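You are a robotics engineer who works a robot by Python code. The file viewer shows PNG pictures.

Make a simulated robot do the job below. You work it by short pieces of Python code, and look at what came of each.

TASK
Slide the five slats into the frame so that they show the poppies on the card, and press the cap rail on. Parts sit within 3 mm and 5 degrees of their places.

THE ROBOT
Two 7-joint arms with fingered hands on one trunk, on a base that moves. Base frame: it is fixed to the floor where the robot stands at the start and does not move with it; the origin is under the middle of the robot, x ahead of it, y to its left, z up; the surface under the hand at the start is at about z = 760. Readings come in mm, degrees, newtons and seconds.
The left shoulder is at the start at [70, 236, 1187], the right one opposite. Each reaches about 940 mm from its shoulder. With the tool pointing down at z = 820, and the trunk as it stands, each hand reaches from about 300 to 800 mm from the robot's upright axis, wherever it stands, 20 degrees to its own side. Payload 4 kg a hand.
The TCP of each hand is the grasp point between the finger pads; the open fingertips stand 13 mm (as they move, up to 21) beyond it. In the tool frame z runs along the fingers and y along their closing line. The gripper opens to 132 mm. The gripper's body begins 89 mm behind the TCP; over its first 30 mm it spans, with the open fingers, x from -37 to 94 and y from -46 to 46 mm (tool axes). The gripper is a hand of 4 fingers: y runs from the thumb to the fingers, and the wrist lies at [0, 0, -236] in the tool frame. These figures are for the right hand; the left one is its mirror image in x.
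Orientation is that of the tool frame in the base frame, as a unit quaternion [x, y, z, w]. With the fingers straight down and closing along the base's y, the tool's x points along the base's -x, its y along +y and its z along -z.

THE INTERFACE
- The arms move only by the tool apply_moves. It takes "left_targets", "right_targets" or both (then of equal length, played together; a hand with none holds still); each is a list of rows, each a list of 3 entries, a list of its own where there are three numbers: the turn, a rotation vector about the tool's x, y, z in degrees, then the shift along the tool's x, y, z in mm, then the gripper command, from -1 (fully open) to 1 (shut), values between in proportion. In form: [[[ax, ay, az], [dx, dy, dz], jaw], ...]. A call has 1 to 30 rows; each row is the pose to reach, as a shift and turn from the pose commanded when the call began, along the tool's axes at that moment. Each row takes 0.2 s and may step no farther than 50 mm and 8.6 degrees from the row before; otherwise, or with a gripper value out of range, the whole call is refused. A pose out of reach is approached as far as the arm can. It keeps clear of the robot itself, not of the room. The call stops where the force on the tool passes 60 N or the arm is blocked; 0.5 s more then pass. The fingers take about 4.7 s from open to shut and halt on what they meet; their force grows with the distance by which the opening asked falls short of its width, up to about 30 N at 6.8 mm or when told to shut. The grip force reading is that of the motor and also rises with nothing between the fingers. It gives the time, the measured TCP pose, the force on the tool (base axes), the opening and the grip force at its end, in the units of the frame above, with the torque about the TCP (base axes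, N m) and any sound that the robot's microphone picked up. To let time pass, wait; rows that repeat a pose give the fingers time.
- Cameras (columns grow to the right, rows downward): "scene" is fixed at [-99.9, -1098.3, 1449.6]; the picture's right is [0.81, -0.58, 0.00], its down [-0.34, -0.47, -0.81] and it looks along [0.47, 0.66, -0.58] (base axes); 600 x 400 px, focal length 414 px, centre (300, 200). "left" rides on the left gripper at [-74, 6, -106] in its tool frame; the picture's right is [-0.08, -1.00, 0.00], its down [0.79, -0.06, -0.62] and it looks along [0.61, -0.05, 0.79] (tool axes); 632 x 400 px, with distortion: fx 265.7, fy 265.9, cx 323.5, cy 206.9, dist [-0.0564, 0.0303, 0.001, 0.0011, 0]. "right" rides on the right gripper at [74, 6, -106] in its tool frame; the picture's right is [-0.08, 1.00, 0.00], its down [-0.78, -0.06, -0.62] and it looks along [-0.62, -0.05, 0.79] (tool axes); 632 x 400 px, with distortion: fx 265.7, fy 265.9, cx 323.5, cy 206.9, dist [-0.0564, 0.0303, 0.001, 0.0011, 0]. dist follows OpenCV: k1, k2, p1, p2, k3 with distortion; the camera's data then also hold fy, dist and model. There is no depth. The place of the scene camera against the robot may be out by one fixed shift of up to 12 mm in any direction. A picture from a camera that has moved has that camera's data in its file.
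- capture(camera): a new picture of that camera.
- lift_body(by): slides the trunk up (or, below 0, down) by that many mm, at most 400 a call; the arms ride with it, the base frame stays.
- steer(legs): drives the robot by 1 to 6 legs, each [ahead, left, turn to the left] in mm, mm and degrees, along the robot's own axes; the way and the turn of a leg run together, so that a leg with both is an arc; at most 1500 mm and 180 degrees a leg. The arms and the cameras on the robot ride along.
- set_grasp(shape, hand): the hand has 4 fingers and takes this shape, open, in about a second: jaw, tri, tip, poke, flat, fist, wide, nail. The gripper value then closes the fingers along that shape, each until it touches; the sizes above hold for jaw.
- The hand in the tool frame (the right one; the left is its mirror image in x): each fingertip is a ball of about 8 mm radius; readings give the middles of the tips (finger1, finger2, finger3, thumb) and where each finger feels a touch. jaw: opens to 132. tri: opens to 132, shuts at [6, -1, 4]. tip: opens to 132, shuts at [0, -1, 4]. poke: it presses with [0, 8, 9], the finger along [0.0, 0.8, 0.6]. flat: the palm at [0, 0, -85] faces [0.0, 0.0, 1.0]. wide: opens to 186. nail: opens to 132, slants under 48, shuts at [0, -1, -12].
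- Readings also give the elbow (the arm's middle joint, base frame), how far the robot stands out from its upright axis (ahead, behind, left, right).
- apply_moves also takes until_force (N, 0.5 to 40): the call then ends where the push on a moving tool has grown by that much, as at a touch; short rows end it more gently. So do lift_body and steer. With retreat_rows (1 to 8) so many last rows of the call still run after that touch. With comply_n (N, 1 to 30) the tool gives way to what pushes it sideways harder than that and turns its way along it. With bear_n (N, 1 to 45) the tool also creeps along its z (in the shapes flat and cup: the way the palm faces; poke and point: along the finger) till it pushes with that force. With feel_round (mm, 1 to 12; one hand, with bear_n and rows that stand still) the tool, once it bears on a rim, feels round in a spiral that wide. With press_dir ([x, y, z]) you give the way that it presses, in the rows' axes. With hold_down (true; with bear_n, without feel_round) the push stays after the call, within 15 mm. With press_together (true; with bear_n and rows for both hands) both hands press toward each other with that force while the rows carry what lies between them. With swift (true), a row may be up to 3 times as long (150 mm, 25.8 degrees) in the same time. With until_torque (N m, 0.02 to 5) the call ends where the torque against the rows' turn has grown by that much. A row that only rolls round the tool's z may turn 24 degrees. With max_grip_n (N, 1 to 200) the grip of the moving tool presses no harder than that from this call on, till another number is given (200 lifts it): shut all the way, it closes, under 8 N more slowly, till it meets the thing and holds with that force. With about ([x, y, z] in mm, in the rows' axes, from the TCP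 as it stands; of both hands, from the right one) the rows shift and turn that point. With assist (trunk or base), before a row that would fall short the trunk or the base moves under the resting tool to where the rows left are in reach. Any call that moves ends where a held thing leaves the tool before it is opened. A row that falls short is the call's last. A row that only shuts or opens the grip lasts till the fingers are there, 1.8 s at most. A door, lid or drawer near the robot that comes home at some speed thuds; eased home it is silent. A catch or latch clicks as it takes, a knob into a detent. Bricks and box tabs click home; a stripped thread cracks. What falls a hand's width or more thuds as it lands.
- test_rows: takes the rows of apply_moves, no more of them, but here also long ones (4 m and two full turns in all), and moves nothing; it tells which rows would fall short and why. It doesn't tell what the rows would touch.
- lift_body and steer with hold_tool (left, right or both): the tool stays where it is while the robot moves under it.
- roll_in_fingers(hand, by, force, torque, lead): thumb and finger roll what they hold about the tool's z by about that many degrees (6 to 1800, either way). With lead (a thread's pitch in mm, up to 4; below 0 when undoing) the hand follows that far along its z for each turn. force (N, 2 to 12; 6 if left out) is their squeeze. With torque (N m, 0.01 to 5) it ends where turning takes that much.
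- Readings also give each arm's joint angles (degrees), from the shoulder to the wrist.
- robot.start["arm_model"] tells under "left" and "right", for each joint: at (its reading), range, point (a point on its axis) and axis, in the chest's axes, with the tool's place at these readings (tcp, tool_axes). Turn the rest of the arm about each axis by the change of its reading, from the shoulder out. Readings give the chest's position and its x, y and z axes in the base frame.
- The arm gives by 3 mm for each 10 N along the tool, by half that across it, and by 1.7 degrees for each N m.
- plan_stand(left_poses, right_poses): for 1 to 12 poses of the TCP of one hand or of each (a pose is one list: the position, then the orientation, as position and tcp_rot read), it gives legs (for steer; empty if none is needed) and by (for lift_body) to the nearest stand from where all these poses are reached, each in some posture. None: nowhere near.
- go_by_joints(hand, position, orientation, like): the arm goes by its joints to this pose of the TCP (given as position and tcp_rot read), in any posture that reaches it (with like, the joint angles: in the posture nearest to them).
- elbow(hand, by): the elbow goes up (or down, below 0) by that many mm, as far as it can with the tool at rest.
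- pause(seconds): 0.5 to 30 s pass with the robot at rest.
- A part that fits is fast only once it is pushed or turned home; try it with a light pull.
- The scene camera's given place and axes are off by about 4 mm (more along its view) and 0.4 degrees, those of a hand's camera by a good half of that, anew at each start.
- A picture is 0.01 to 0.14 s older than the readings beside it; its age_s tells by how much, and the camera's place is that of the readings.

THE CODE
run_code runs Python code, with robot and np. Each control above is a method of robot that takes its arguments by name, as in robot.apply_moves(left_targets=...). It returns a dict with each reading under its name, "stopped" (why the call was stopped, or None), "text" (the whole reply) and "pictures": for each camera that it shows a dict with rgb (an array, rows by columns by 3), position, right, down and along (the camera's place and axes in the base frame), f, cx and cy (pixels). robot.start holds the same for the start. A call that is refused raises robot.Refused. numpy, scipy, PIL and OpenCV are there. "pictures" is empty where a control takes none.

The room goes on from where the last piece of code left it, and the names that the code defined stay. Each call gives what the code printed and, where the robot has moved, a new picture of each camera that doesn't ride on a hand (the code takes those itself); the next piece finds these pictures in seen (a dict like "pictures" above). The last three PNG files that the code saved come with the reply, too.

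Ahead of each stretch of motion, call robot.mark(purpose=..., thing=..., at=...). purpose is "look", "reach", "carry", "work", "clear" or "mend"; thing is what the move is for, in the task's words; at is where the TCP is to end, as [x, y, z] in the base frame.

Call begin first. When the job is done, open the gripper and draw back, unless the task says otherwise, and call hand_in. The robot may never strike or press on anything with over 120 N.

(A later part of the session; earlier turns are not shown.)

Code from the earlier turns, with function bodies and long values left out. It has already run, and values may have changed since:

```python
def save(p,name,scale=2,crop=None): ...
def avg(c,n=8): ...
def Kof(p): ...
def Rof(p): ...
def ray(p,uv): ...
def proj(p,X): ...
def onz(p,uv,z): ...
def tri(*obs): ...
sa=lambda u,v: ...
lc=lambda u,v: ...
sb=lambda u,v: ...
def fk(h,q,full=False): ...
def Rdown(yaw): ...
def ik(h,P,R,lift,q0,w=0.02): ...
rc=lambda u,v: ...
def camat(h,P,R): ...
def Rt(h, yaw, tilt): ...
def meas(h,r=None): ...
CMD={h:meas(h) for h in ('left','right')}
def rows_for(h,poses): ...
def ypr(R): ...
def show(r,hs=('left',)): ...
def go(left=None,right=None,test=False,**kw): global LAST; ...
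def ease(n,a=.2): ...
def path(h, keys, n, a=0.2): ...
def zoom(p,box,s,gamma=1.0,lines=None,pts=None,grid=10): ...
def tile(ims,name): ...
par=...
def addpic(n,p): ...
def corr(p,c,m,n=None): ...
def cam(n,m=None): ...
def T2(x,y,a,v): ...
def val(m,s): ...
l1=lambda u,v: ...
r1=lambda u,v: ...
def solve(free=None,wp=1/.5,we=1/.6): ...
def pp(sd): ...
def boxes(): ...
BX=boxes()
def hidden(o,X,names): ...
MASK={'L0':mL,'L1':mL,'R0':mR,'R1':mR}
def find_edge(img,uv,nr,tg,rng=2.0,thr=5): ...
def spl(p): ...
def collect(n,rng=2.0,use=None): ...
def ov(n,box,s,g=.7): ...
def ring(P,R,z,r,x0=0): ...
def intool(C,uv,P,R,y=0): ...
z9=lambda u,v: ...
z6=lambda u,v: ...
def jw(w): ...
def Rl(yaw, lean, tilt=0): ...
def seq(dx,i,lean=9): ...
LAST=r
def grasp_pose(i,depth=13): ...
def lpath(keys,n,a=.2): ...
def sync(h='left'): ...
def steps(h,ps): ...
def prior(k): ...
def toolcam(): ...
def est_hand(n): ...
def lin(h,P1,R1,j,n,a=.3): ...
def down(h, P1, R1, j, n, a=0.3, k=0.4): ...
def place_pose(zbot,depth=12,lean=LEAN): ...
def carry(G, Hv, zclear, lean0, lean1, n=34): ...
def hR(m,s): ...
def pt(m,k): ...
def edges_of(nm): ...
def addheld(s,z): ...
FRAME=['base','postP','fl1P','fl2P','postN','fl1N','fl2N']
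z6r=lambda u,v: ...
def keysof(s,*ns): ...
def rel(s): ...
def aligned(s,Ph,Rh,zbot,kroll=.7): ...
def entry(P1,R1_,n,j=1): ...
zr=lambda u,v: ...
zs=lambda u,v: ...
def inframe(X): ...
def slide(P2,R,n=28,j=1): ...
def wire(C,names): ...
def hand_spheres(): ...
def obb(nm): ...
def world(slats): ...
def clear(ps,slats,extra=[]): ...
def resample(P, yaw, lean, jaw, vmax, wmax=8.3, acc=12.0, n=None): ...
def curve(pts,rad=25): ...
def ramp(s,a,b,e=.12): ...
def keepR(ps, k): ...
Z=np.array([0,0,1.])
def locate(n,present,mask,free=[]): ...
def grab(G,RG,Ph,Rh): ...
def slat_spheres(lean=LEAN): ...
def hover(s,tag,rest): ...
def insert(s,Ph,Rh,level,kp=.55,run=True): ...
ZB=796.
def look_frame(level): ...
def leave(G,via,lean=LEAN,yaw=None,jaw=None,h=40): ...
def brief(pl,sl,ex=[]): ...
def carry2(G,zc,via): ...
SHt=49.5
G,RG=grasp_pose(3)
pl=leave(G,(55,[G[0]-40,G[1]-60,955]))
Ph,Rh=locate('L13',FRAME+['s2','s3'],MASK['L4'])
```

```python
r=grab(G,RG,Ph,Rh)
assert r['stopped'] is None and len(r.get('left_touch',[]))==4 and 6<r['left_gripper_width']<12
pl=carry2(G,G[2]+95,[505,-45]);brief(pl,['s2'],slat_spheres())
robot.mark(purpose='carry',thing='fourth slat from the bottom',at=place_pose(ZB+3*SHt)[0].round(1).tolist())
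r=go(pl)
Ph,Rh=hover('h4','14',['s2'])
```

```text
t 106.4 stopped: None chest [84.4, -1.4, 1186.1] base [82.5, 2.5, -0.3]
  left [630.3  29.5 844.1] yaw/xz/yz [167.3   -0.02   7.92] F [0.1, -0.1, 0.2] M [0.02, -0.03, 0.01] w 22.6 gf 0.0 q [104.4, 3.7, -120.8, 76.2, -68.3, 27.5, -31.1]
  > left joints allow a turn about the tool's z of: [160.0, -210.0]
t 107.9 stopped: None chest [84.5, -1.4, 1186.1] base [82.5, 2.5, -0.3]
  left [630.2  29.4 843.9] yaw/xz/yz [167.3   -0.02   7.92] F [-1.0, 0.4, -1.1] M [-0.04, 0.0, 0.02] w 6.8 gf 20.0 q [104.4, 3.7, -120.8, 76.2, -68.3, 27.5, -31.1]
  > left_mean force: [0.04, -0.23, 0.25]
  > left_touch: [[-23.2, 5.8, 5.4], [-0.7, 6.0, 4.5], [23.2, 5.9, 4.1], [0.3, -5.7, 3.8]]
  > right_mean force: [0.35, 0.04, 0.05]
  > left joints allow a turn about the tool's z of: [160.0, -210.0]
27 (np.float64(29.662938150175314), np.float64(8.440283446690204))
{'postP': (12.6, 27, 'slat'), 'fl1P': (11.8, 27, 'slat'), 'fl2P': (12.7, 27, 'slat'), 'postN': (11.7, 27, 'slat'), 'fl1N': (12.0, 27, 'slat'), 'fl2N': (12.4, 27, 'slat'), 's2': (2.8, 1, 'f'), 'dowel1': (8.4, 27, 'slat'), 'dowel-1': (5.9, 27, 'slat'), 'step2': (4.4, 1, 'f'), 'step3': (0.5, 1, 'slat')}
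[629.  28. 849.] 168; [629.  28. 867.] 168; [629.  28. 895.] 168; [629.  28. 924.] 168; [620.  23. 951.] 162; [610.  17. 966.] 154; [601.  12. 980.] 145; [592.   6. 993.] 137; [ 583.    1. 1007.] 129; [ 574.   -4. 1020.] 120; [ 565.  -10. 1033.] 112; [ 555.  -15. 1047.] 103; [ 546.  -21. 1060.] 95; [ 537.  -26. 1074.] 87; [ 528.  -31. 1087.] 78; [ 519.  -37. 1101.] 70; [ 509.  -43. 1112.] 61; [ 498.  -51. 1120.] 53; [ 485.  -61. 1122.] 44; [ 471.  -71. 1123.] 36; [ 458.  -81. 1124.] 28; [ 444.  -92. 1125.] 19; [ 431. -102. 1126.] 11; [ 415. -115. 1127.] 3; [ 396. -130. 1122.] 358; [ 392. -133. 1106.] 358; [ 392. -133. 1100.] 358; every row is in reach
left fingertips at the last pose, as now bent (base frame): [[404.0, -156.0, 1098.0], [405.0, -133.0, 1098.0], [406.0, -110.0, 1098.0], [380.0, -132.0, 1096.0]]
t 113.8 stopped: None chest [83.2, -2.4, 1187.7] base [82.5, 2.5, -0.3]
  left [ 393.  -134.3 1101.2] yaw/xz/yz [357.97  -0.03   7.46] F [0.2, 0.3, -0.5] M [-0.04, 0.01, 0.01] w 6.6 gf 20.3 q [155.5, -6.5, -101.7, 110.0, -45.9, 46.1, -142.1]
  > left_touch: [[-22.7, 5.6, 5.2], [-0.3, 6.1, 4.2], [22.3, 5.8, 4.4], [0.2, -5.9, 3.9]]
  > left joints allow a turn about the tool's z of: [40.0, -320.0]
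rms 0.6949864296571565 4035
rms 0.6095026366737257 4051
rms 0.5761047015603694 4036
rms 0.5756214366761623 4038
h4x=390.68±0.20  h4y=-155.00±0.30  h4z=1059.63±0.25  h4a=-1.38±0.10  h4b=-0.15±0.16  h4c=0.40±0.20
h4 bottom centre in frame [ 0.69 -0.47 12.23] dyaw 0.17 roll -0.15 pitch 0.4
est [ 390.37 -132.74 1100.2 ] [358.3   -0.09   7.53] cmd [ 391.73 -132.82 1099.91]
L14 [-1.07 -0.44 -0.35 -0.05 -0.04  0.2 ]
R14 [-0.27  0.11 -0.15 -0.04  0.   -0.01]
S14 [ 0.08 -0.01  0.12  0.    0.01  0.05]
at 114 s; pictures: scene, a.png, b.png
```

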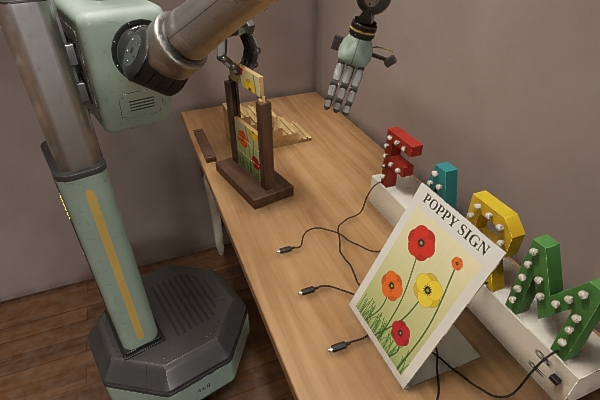

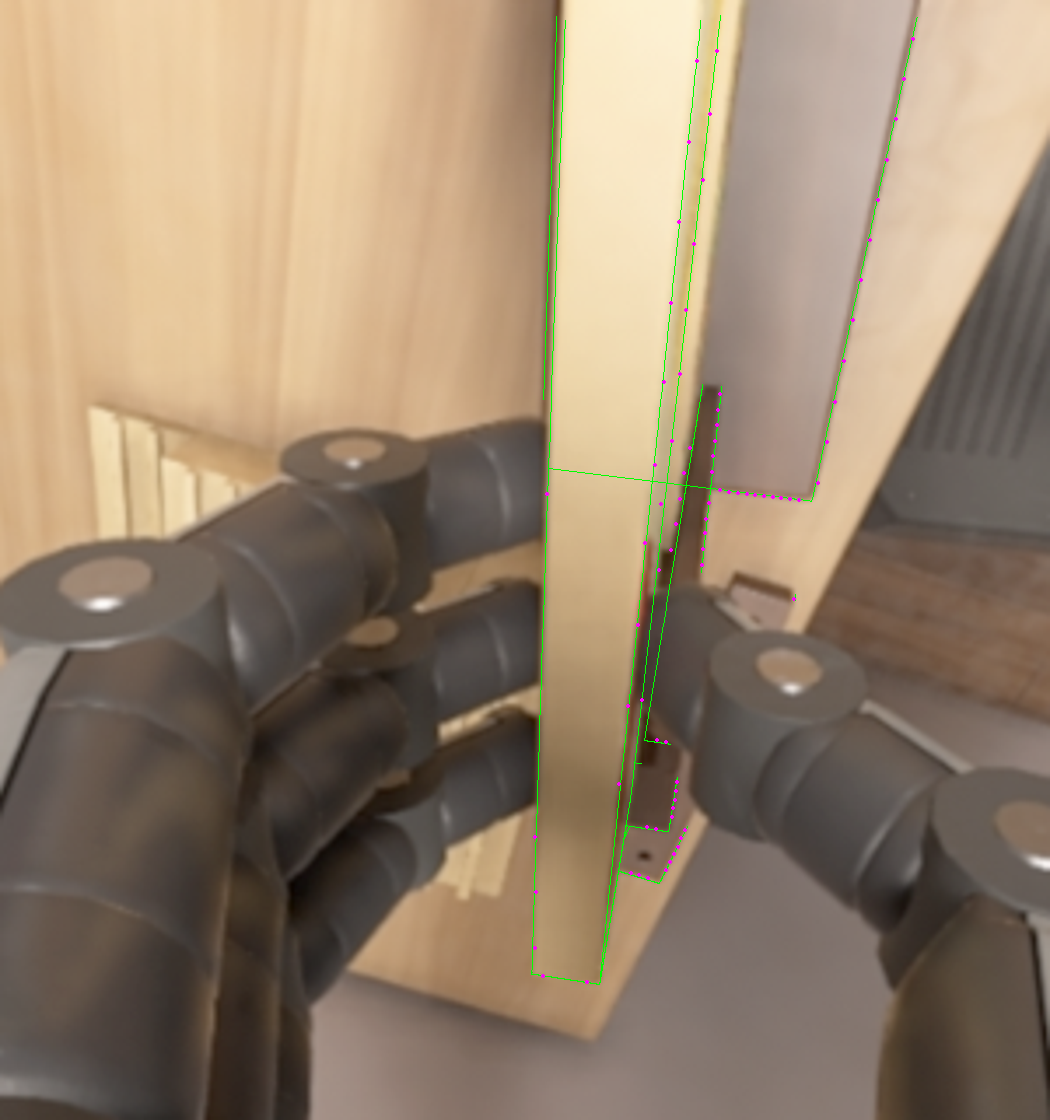

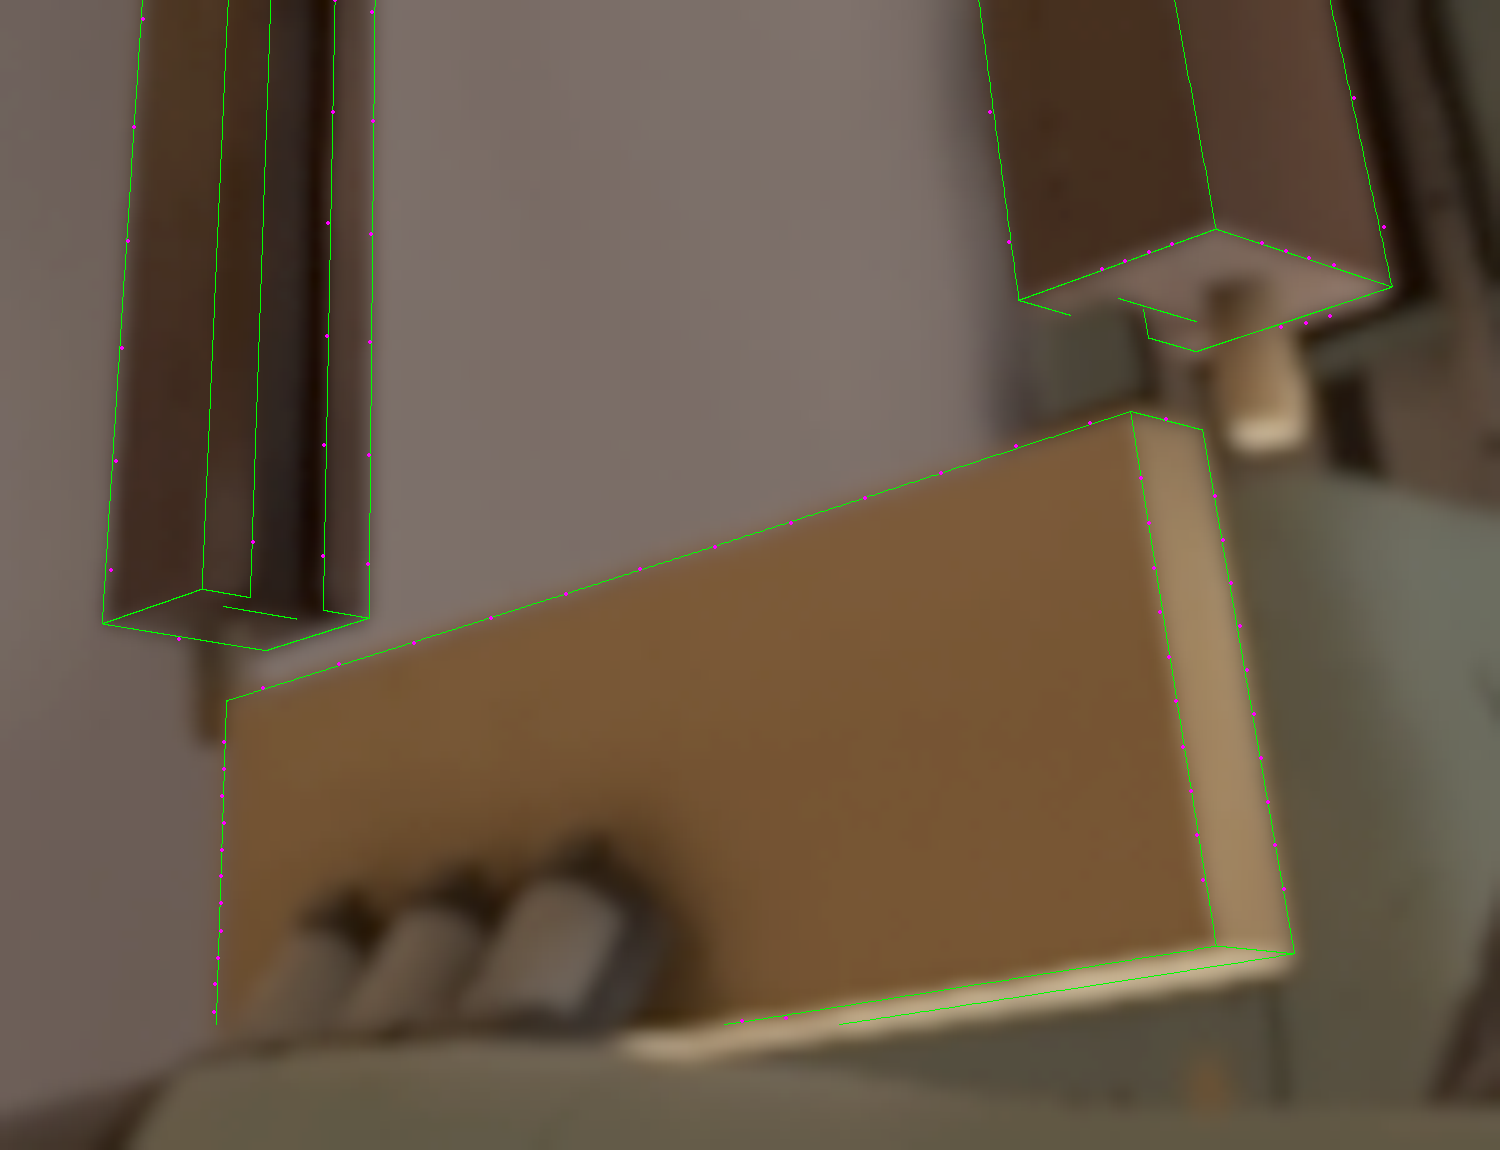

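```python
P1,R1_=insert('h4',Ph,Rh,3)
look_frame(3)
G,RG=grasp_pose(2)
pl=leave(G,(48,[G[0]-25,G[1]-60,990]));brief(pl,['s2','hT'])
```

```text
seat at [ 389.84 -132.1   984.99] [358.16  -0.31   7.43] 28
{'fl1P': (23.7, 28, 'f')}
t 120.0 stopped: stopped in row 28 (left hand): the force on the tool changed by as much as was asked; the commanded pose now lies on the row's line, as far along as the tool got chest [83.5, -2.5, 1187.7] base [82.5, 2.5, -0.3]
  left [ 390.1 -132.1  987.5] yaw/xz/yz [358.22  -0.13   7.38] F [0.4, -0.7, 0.5] M [0.0, -0.01, 0.04] w 6.8 gf 20.0 q [145.3, -13.4, -106.5, 115.9, -42.9, 29.2, -136.6]
  > left_touch: [[-23.0, 5.4, 4.7], [-0.4, 6.4, 4.3], [23.1, 6.0, 4.0], [1.1, -5.6, 3.7]]
  > left joints allow a turn about the tool's z of: [30.0, -320.0]
  > stopped in row 28 (left hand): the force on the tool changed by as much as was asked; the commanded pose now lies on the row's line, as far along as the tool got
30 (np.float64(27.019998404217606), np.float64(8.21251624144181))
{'fl1P': (23.7, 4, 'f'), 's2': (20.6, 30, 't'), 'hT': (5.7, 1, 'f')}
[ 390. -132.  986.] 358; [ 390. -132.  986.] 358; [ 390. -132.  993.] 358; [ 390. -132. 1013.] 358; [ 408. -133. 1030.] 358; [ 435. -133. 1032.] 358; [ 462. -134. 1033.] 358; [ 479. -129. 1032.] 5; [ 487. -123. 1030.] 14; [ 492. -115. 1027.] 22; [ 497. -106. 1023.] 30; [ 503.  -98. 1020.] 38; [ 508.  -89. 1017.] 46; [ 513.  -80. 1014.] 55; [ 519.  -72. 1010.] 63; [ 524.  -63. 1007.] 71; [ 529.  -55. 1004.] 79; [ 534.  -46. 1000.] 87; [540. -38. 997.] 96; [545. -29. 993.] 104; [549. -21. 989.] 112; [553. -13. 985.] 120; [557.  -5. 979.] 128; [561.   4. 973.] 137; [564.  12. 968.] 145; [567.  20. 962.] 153; [571.  29. 955.] 161; [575.  39. 939.] 168; [576.  40. 919.] 168; [576.  40. 913.] 168; every row is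 in reach
left fingertips at the last pose, as now bent (base frame): [[571.0, 66.0, 911.0], [566.0, 43.0, 911.0], [562.0, 21.0, 911.0], [589.0, 38.0, 909.0]]
at 120 s; pictures: scene, b.png
```

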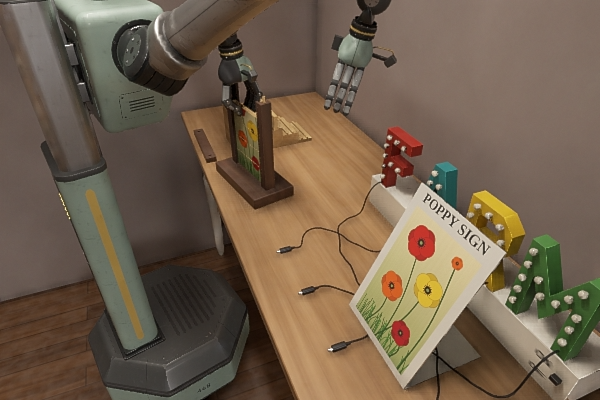

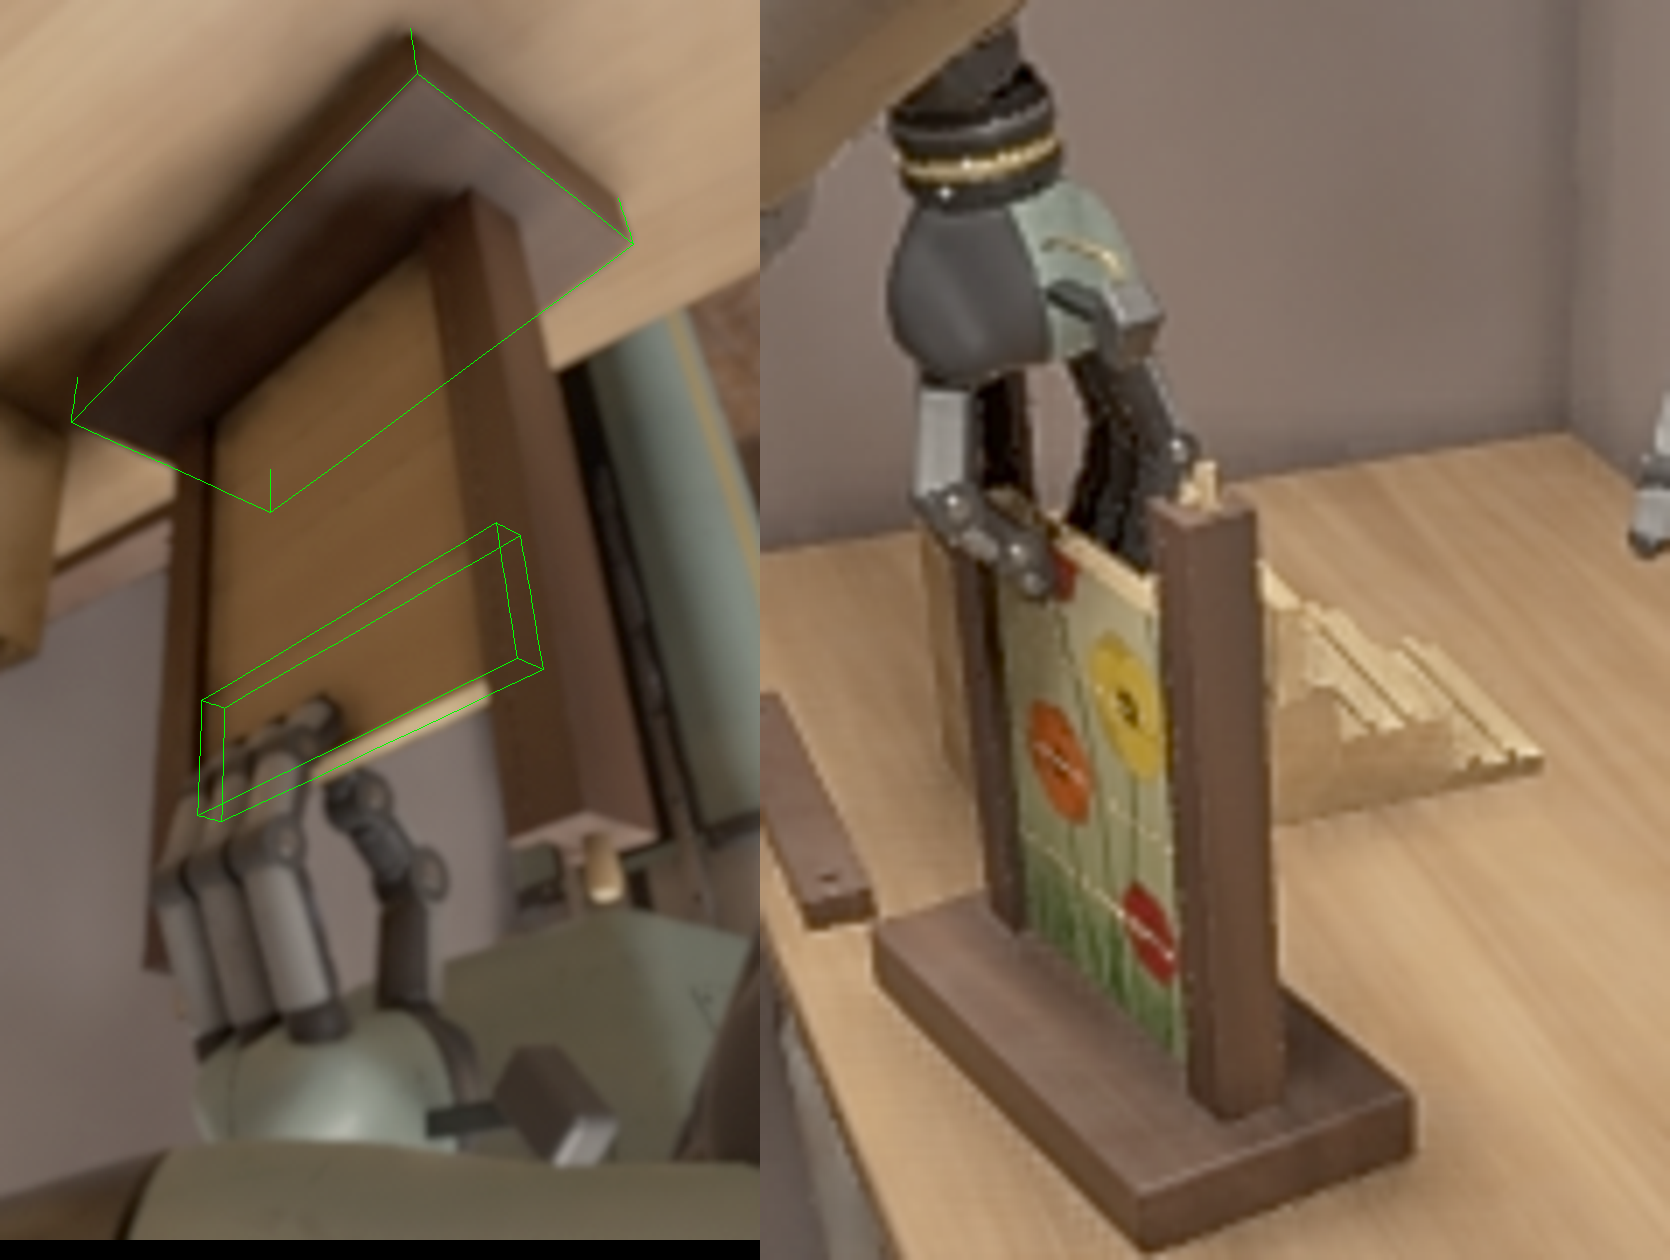

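```python
robot.mark(purpose='reach',thing='top slat',at=G.round(1).tolist())
r=go(pl)
for k in 'xyaz': par['s6'+k]=par['s2'+k]
BX['s6']=('s6',(-1,1),(-1,1),(1,0))
Ph,Rh=locate('L15',FRAME+['s6'],MASK['L4'])
ov('L15',(0,0,632,400),2.5).save('a.png');look_frame(3)
```

```text
t 127.4 stopped: None chest [83.3, -1.8, 1188.1] base [82.5, 2.5, -0.3]
  left [577.4  40.2 914.1] yaw/xz/yz [167.48  -0.24   8.19] F [0.3, 0.2, -0.8] M [-0.02, -0.03, 0.0] w 21.7 gf 0.0 q [115.8, 9.5, -119.6, 94.0, -66.5, 31.0, -20.7]
  > left joints allow a turn about the tool's z of: [170.0, -190.0]
rms 0.6431776428512014 4108
rms 0.5797576434859254 4103
rms 0.5760492000489701 4105
L15 est [578.03  40.69 912.52] [167.43  -0.19   8.32] cmd [575.74  40.11 912.74] [167.61   0.     8.  ] dp [ 1.19 -0.42  0.11  0.01 -0.07  0.16] sd [0.23 0.28 0.61 0.06 0.06 0.08]
at 127 s; pictures: scene, a.png, b.png
```

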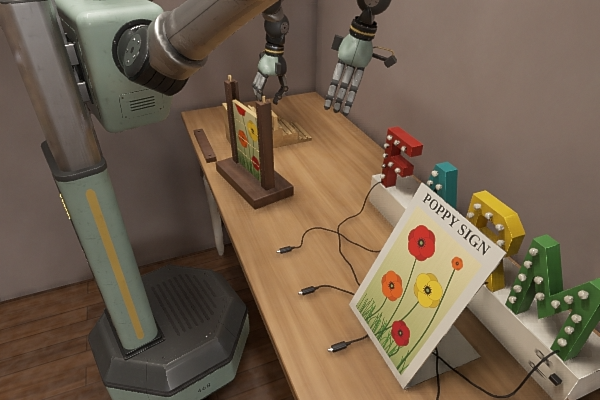

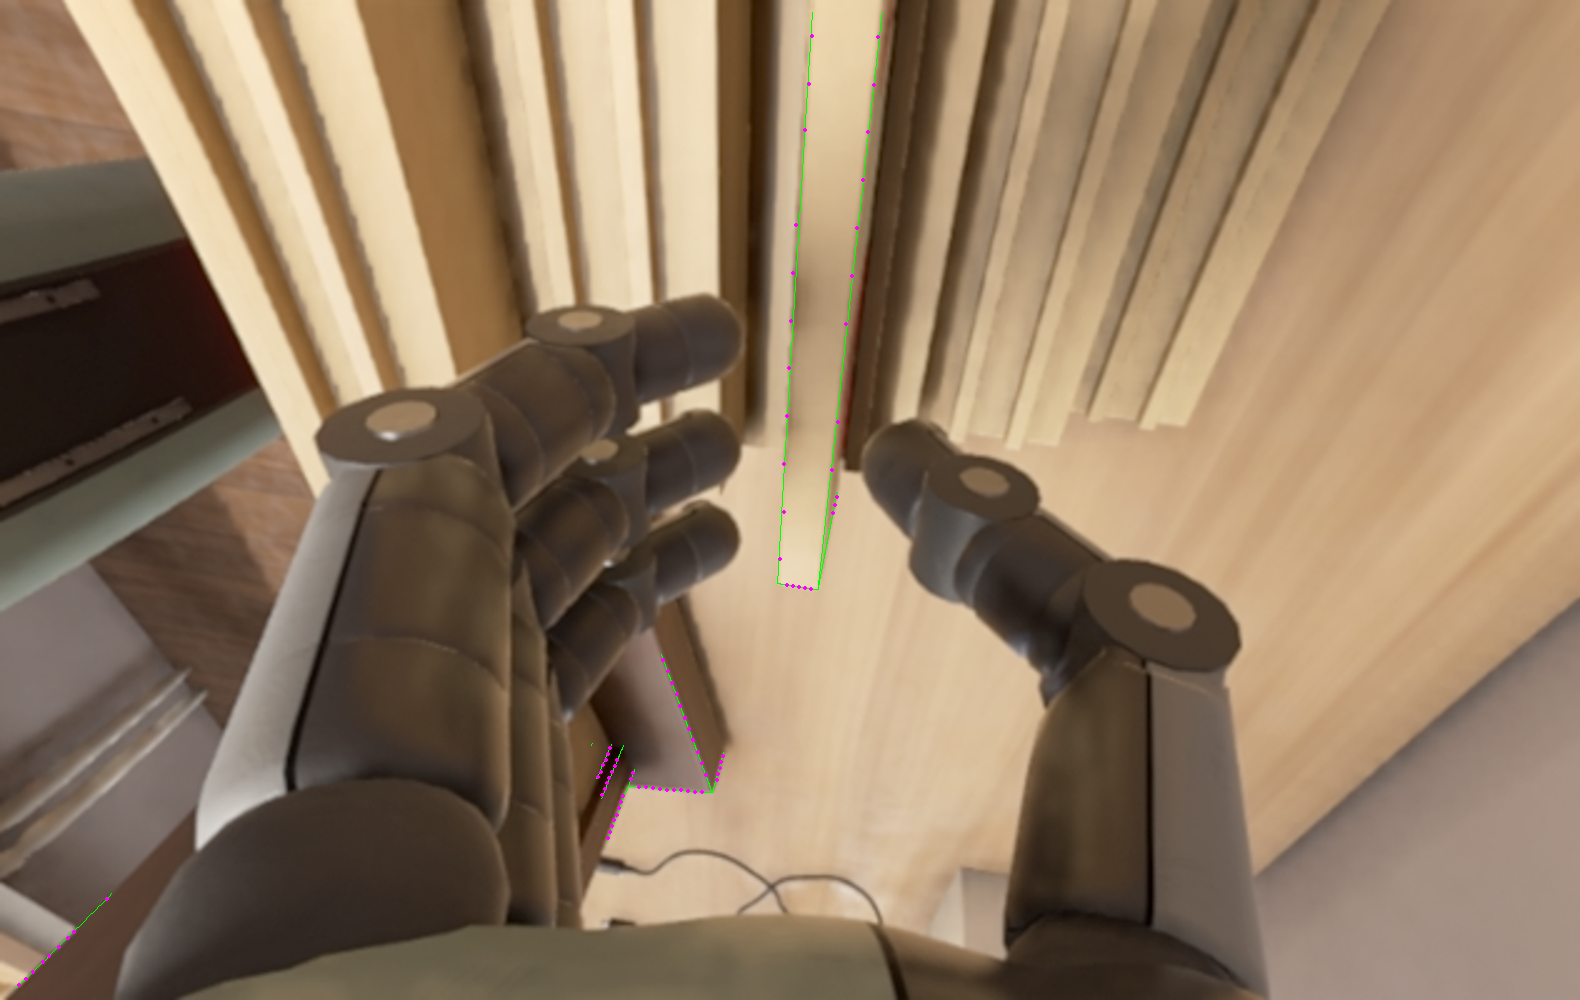

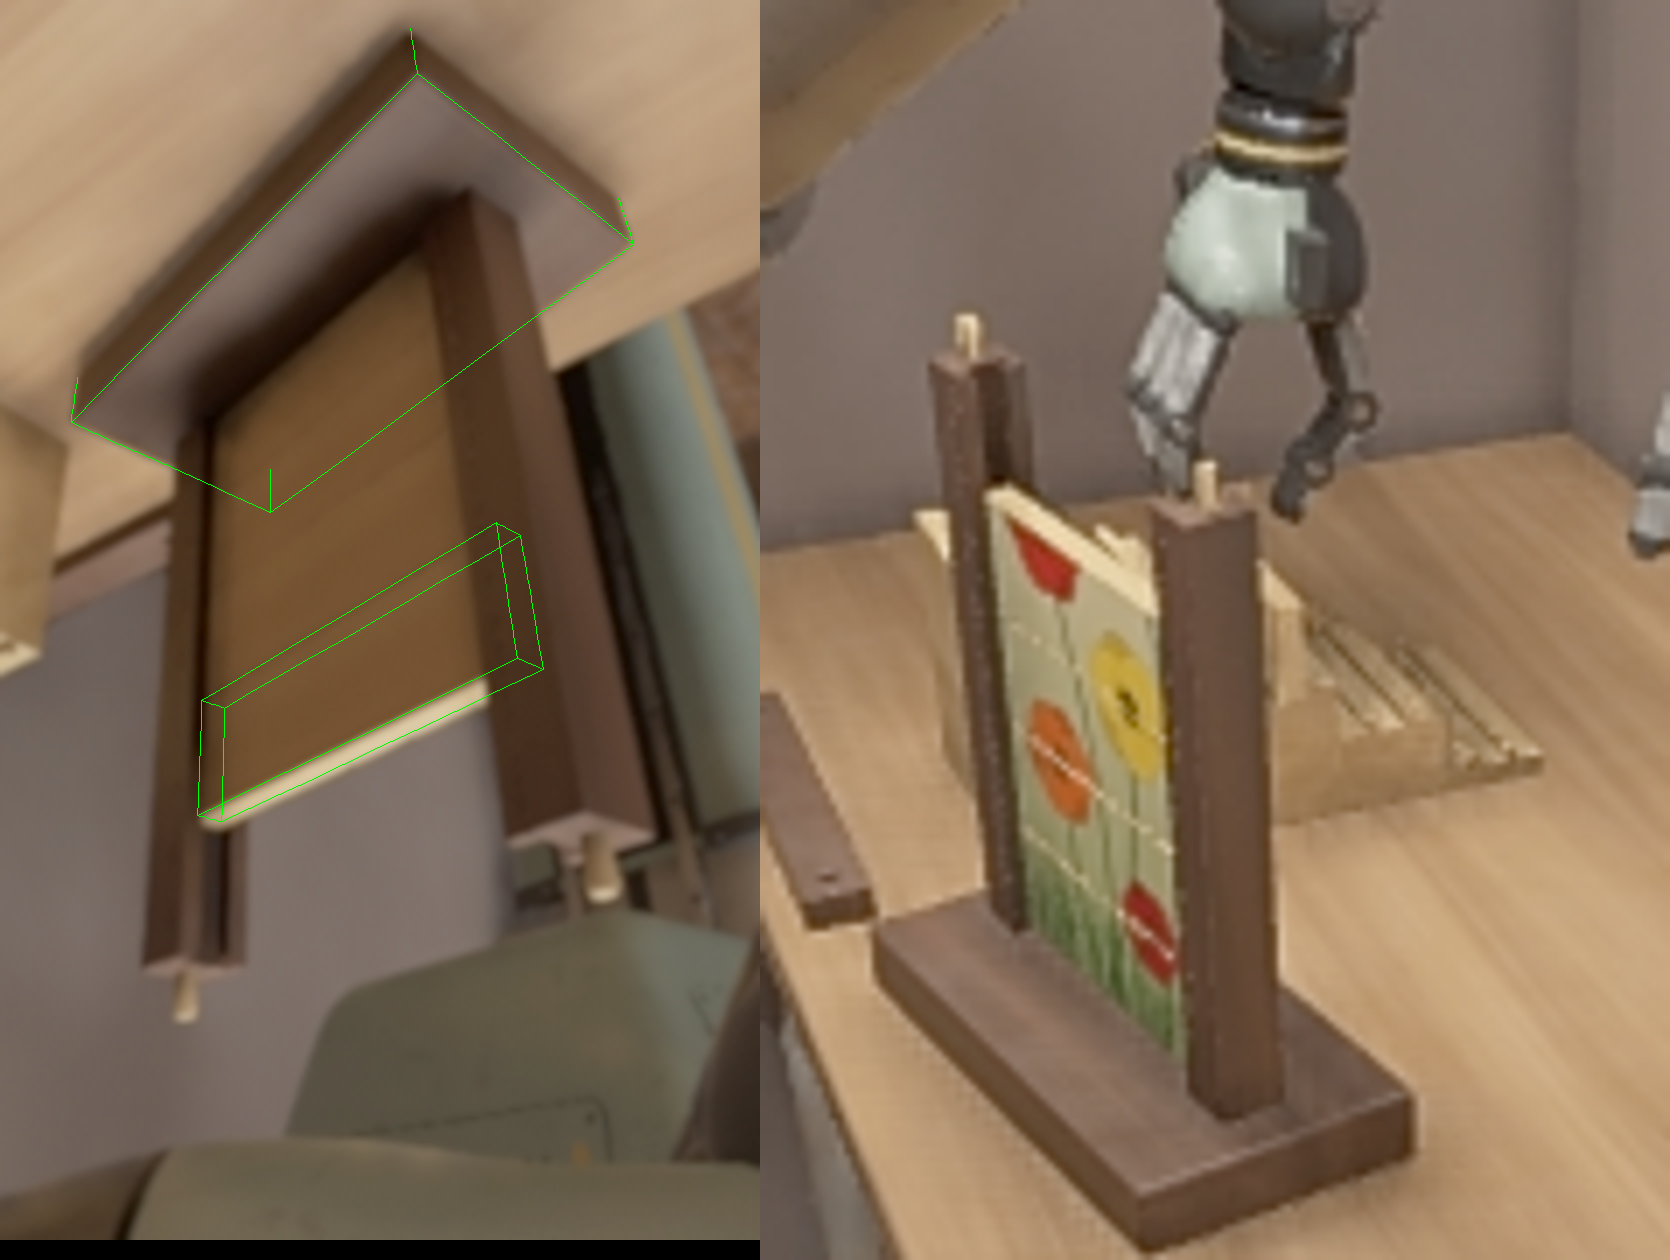

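```python
r=grab(G,RG,Ph,Rh)
assert r['stopped'] is None and len(r.get('left_touch',[]))==4 and 6<r['left_gripper_width']<12
pl=carry2(G,G[2]+85,[490,-40]);brief(pl,[],slat_spheres())
robot.mark(purpose='carry',thing='top slat',at=place_pose(ZB+4*SHt)[0].round(1).tolist())
r=go(pl)
Ph,Rh=hover('h5','16',[])
```

```text
t 129.6 stopped: None chest [83.4, -1.6, 1188.1] base [82.5, 2.5, -0.3]
  left [575.9  41.4 874.8] yaw/xz/yz [167.72  -0.06   7.75] F [0.4, -0.9, -1.1] M [0.01, 0.02, -0.03] w 21.7 gf 0.0 q [111.6, 9.4, -120.7, 94.2, -64.3, 26.4, -19.4]
  > left joints allow a turn about the tool's z of: [170.0, -200.0]
t 130.9 stopped: None chest [83.5, -1.6, 1188.1] base [82.5, 2.5, -0.3]
  left [576.5  39.7 872.8] yaw/xz/yz [167.72  -0.06   7.75] F [-0.6, -1.0, -0.5] M [0.01, -0.04, 0.01] w 7.7 gf 19.8 q [111.5, 9.3, -120.7, 94.2, -64.2, 26.3, -19.4]
  > left_mean force: [0.06, -0.14, 0.08]
  > left_touch: [[-22.3, 5.0, 5.3], [-1.0, 4.8, 3.9], [23.6, 4.9, 4.0], [-0.7, -7.5, 4.2]]
  > right_mean force: [0.17, 0.04, 0.01]
  > left joints allow a turn about the tool's z of: [170.0, -200.0]
27 (np.float64(29.031797944212496), np.float64(8.273718518474615))
{'postP': (12.6, 27, 'slat'), 'fl1P': (11.8, 27, 'slat'), 'fl2P': (12.7, 27, 'slat'), 'postN': (11.7, 27, 'slat'), 'fl1N': (12.0, 27, 'slat'), 'fl2N': (12.4, 27, 'slat'), 'dowel1': (8.4, 27, 'slat'), 'dowel-1': (5.9, 27, 'slat'), 'step1': (3.6, 1, 'f'), 'step2': (0.4, 1, 'slat')}
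[576.  40. 878.] 168; [576.  40. 895.] 168; [576.  40. 923.] 168; [574.  39. 952.] 167; [567.  32. 974.] 160; [561.  26. 986.] 151; [554.  20. 999.] 143; [ 548.   14. 1011.] 135; [ 541.    8. 1023.] 127; [ 535.    2. 1035.] 118; [ 528.   -4. 1048.] 110; [ 522.  -10. 1060.] 102; [ 516.  -16. 1072.] 93; [ 509.  -22. 1084.] 85; [ 503.  -28. 1097.] 77; [ 496.  -34. 1108.] 69; [ 488.  -42. 1117.] 60; [ 479.  -51. 1121.] 52; [ 468.  -61. 1123.] 44; [ 457.  -71. 1124.] 36; [ 446.  -81. 1124.] 27; [ 435.  -92. 1125.] 19; [ 424. -102. 1126.] 11; [ 411. -115. 1127.] 3; [ 395. -130. 1122.] 358; [ 392. -133. 1106.] 358; [ 392. -133. 1100.] 358; every row is in reach
left fingertips at the last pose, as now bent (base frame): [[402.0, -156.0, 1097.0], [403.0, -133.0, 1097.0], [403.0, -110.0, 1097.0], [378.0, -132.0, 1096.0]]
t 136.7 stopped: None chest [83.2, -1.9, 1187.5] base [82.5, 2.5, -0.3]
  left [ 391.1 -133.1 1101.9] yaw/xz/yz [358.3   -0.13   7.87] F [-0.8, 0.4, -0.9] M [-0.01, 0.05, 0.0] w 7.7 gf 20.2 q [157.1, -6.5, -102.8, 110.6, -43.5, 46.2, -140.8]
  > left_touch: [[-23.3, 4.6, 4.6], [-0.3, 5.2, 3.7], [23.3, 5.0, 4.0], [-0.5, -6.7, 3.3]]
  > left joints allow a turn about the tool's z of: [40.0, -320.0]
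rms 0.792215888652785 4534
rms 0.5905152930322207 4517
rms 0.5809646906376961 4529
rms 0.5798577893223278 4530
h5x=389.10±0.22  h5y=-155.86±0.30  h5z=1060.93±0.26  h5a=-1.37±0.11  h5b=0.52±0.18  h5c=0.31±0.20
h5 bottom centre in frame [-0.87 -1.37 13.54] dyaw 0.19 roll 0.52 pitch 0.31
est [ 390.79 -131.13 1099.14] [358.5   -0.23   7.77] cmd [ 391.73 -132.82 1099.91]
L16 [ 0.35 -0.17  2.93 -0.05 -0.14  0.08]
R16 [-0.09  0.12  0.09 -0.04  0.02 -0.03]
S16 [0.1  0.01 0.15 0.   0.01 0.06]
at 137 s; pictures: scene, a.png, b.png
```

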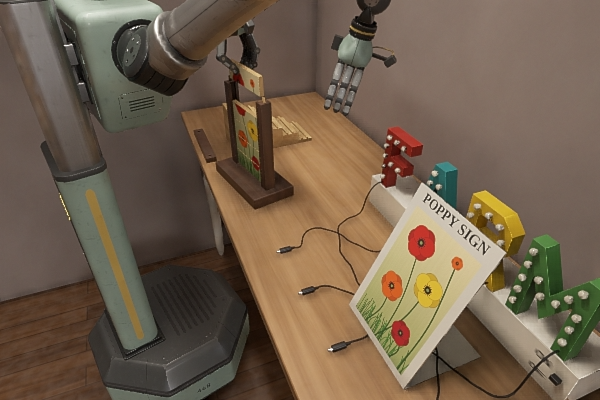

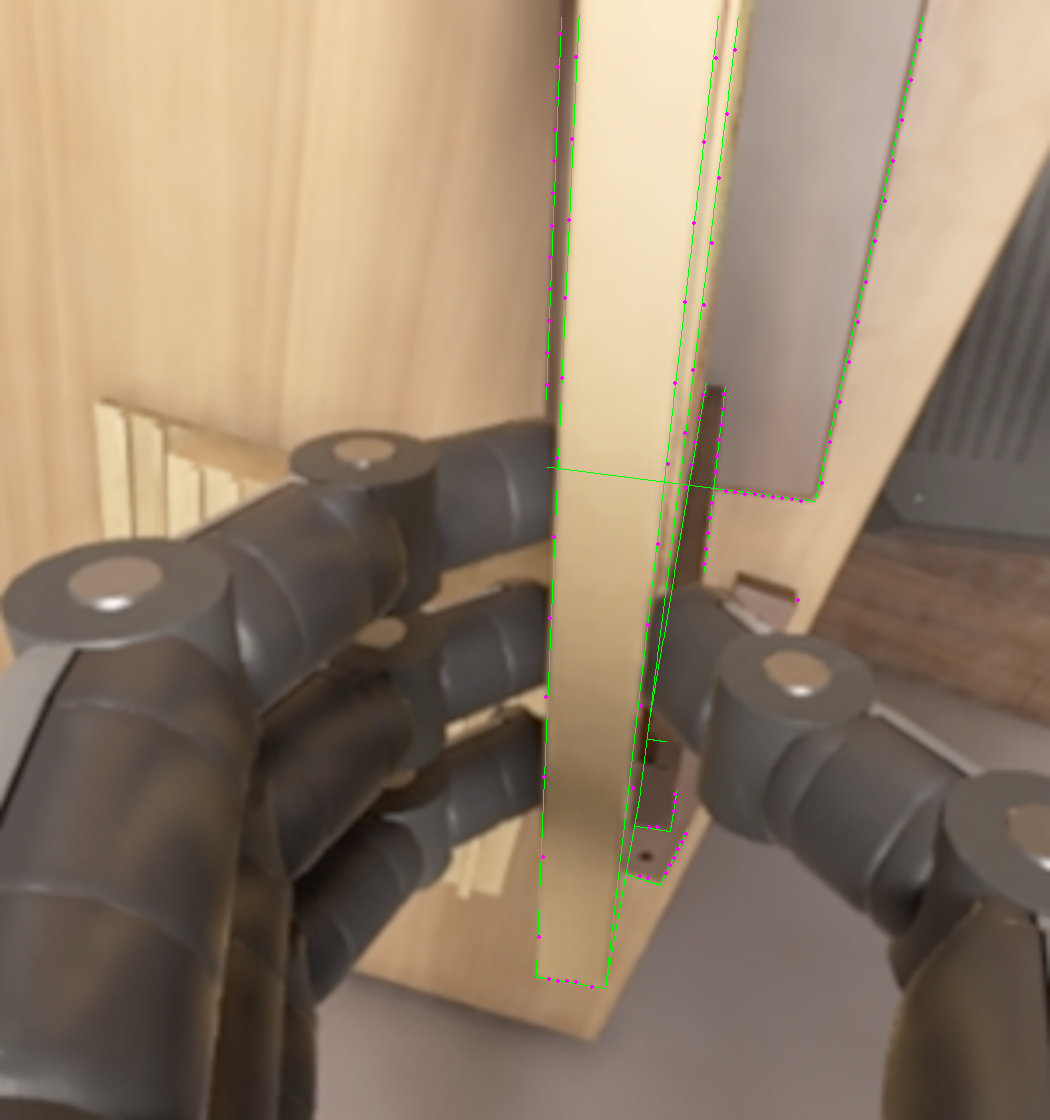

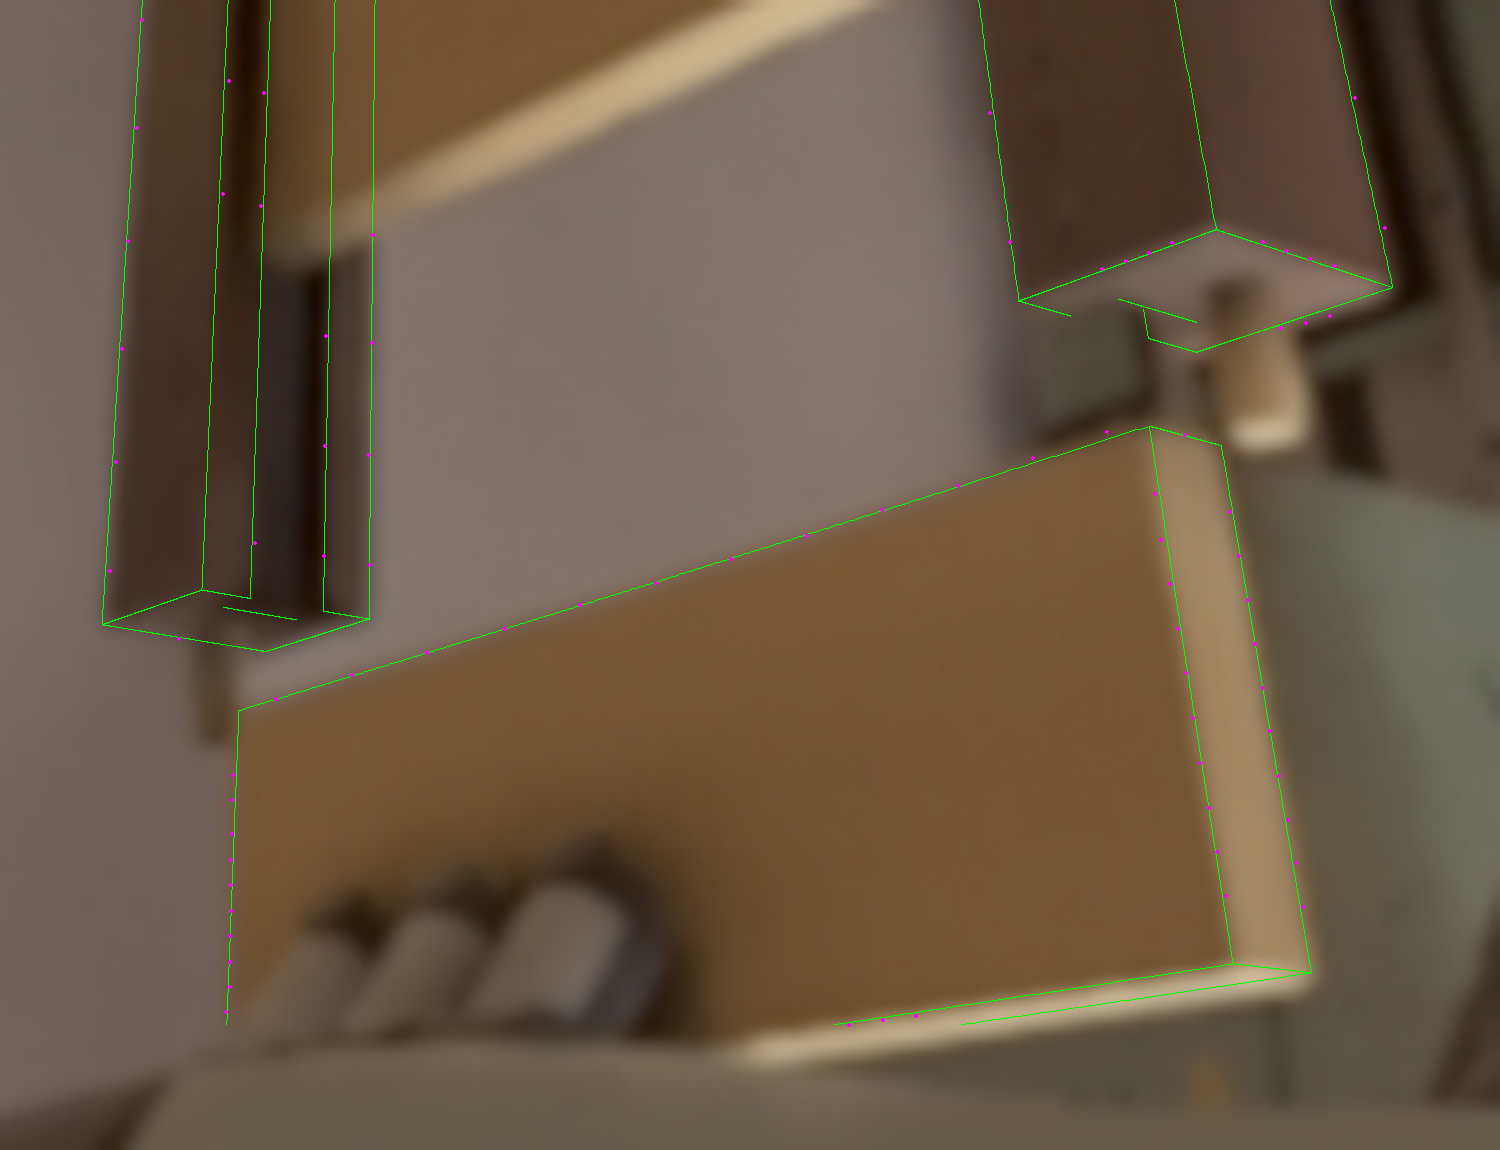

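```python
P1,R1_=insert('h5',Ph,Rh,4)
look_frame(4)
P0=CMD['left'][0]
for lean in (1.5,6):
    Gr=np.array([par['rx'],par['ry'],775.]);Rr=Rl(par['ra'],lean)
    go([(P0+Z*60,R1_,.3),(np.array([385,0,1095.]),Rl(-5,4),.3),(Gr+Z*180,Rr,.3),(Gr+Z*60,Rr,.3),(Gr,Rr,.3)],test=True)
    for dz in (180,0):
        q,e=ik('left',Gr+[-80,0,dz],Rr,0,np.array(LAST['left_joint angles']));print(q,e,fk('left',q,1)[2][3]+[83,0,1188])
```

```text
seat at [ 391.53 -129.67 1032.14] [358.34  -0.4    8.13] 19
{'fl1P': (21.5, 19, 'f')}
t 141.0 stopped: stopped in row 18 (left hand): the force on the tool changed by as much as was asked; the commanded pose now lies on the row's line, as far along as the tool got chest [83.2, -2.0, 1187.4] base [82.5, 2.5, -0.3]
  left [ 393.  -130.4 1036. ] yaw/xz/yz [358.15  -0.27   8.03] F [-0.9, -0.2, 0.3] M [0.01, 0.0, 0.03] w 8.0 gf 20.4 q [151.4, -10.2, -105.0, 114.7, -41.8, 36.2, -137.6]
  > left_touch: [[-22.6, 5.1, 4.2], [0.0, 4.1, 4.4], [22.8, 5.4, 3.9], [0.4, -7.7, 4.2]]
  > left joints allow a turn about the tool's z of: [40.0, -320.0]
  > stopped in row 18 (left hand): the force on the tool changed by as much as was asked; the commanded pose now lies on the row's line, as far along as the tool got
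left hand would fall short: row 3, 4, 5 (row 3: joint 4, 5 at its end (1 is at the shoulder); short by 88.0 mm and 4.0 degrees; the last pose is in reach with the trunk moved by 50.0 mm; with assist the robot looks for a place from which the rows are in reach)
left fingertips at the last pose, as now bent (base frame): [[376.0, 117.0, 772.0], [381.0, 139.0, 772.0], [387.0, 162.0, 772.0], [358.0, 145.0, 773.0]]
[ 109.29   33.69  -90.28  144.    -84.     20.1  -172.  ] 32.878022384175466 [ 437.72  402.16 1290.53]
[ 116.34    7.29 -147.    141.51  -34.97  -18.5  -172.  ] 5.35665416360582 [ 470.74  262.69 1319.85]
left hand would fall short: row 3, 4, 5 (row 3: joint 4 at its end (1 is at the shoulder); short by 104.0 mm and 5.0 degrees; another posture of the arm reaches the last pose; with assist the robot looks for a place from which the rows are in reach)
left fingertips at the last pose, as now bent (base frame): [[376.0, 117.0, 773.0], [382.0, 139.0, 773.0], [387.0, 162.0, 773.0], [358.0, 145.0, 772.0]]
[ 109.76   33.35  -90.65  144.    -84.     17.45 -172.  ] 46.73637782798403 [ 437.88  400.32 1293.05]
[ 114.55    8.88 -147.    143.71  -36.7   -26.05 -172.  ] 0.15314498854276948 [ 473.87  272.29 1309.39]
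at 141 s; pictures: scene, b.png
```

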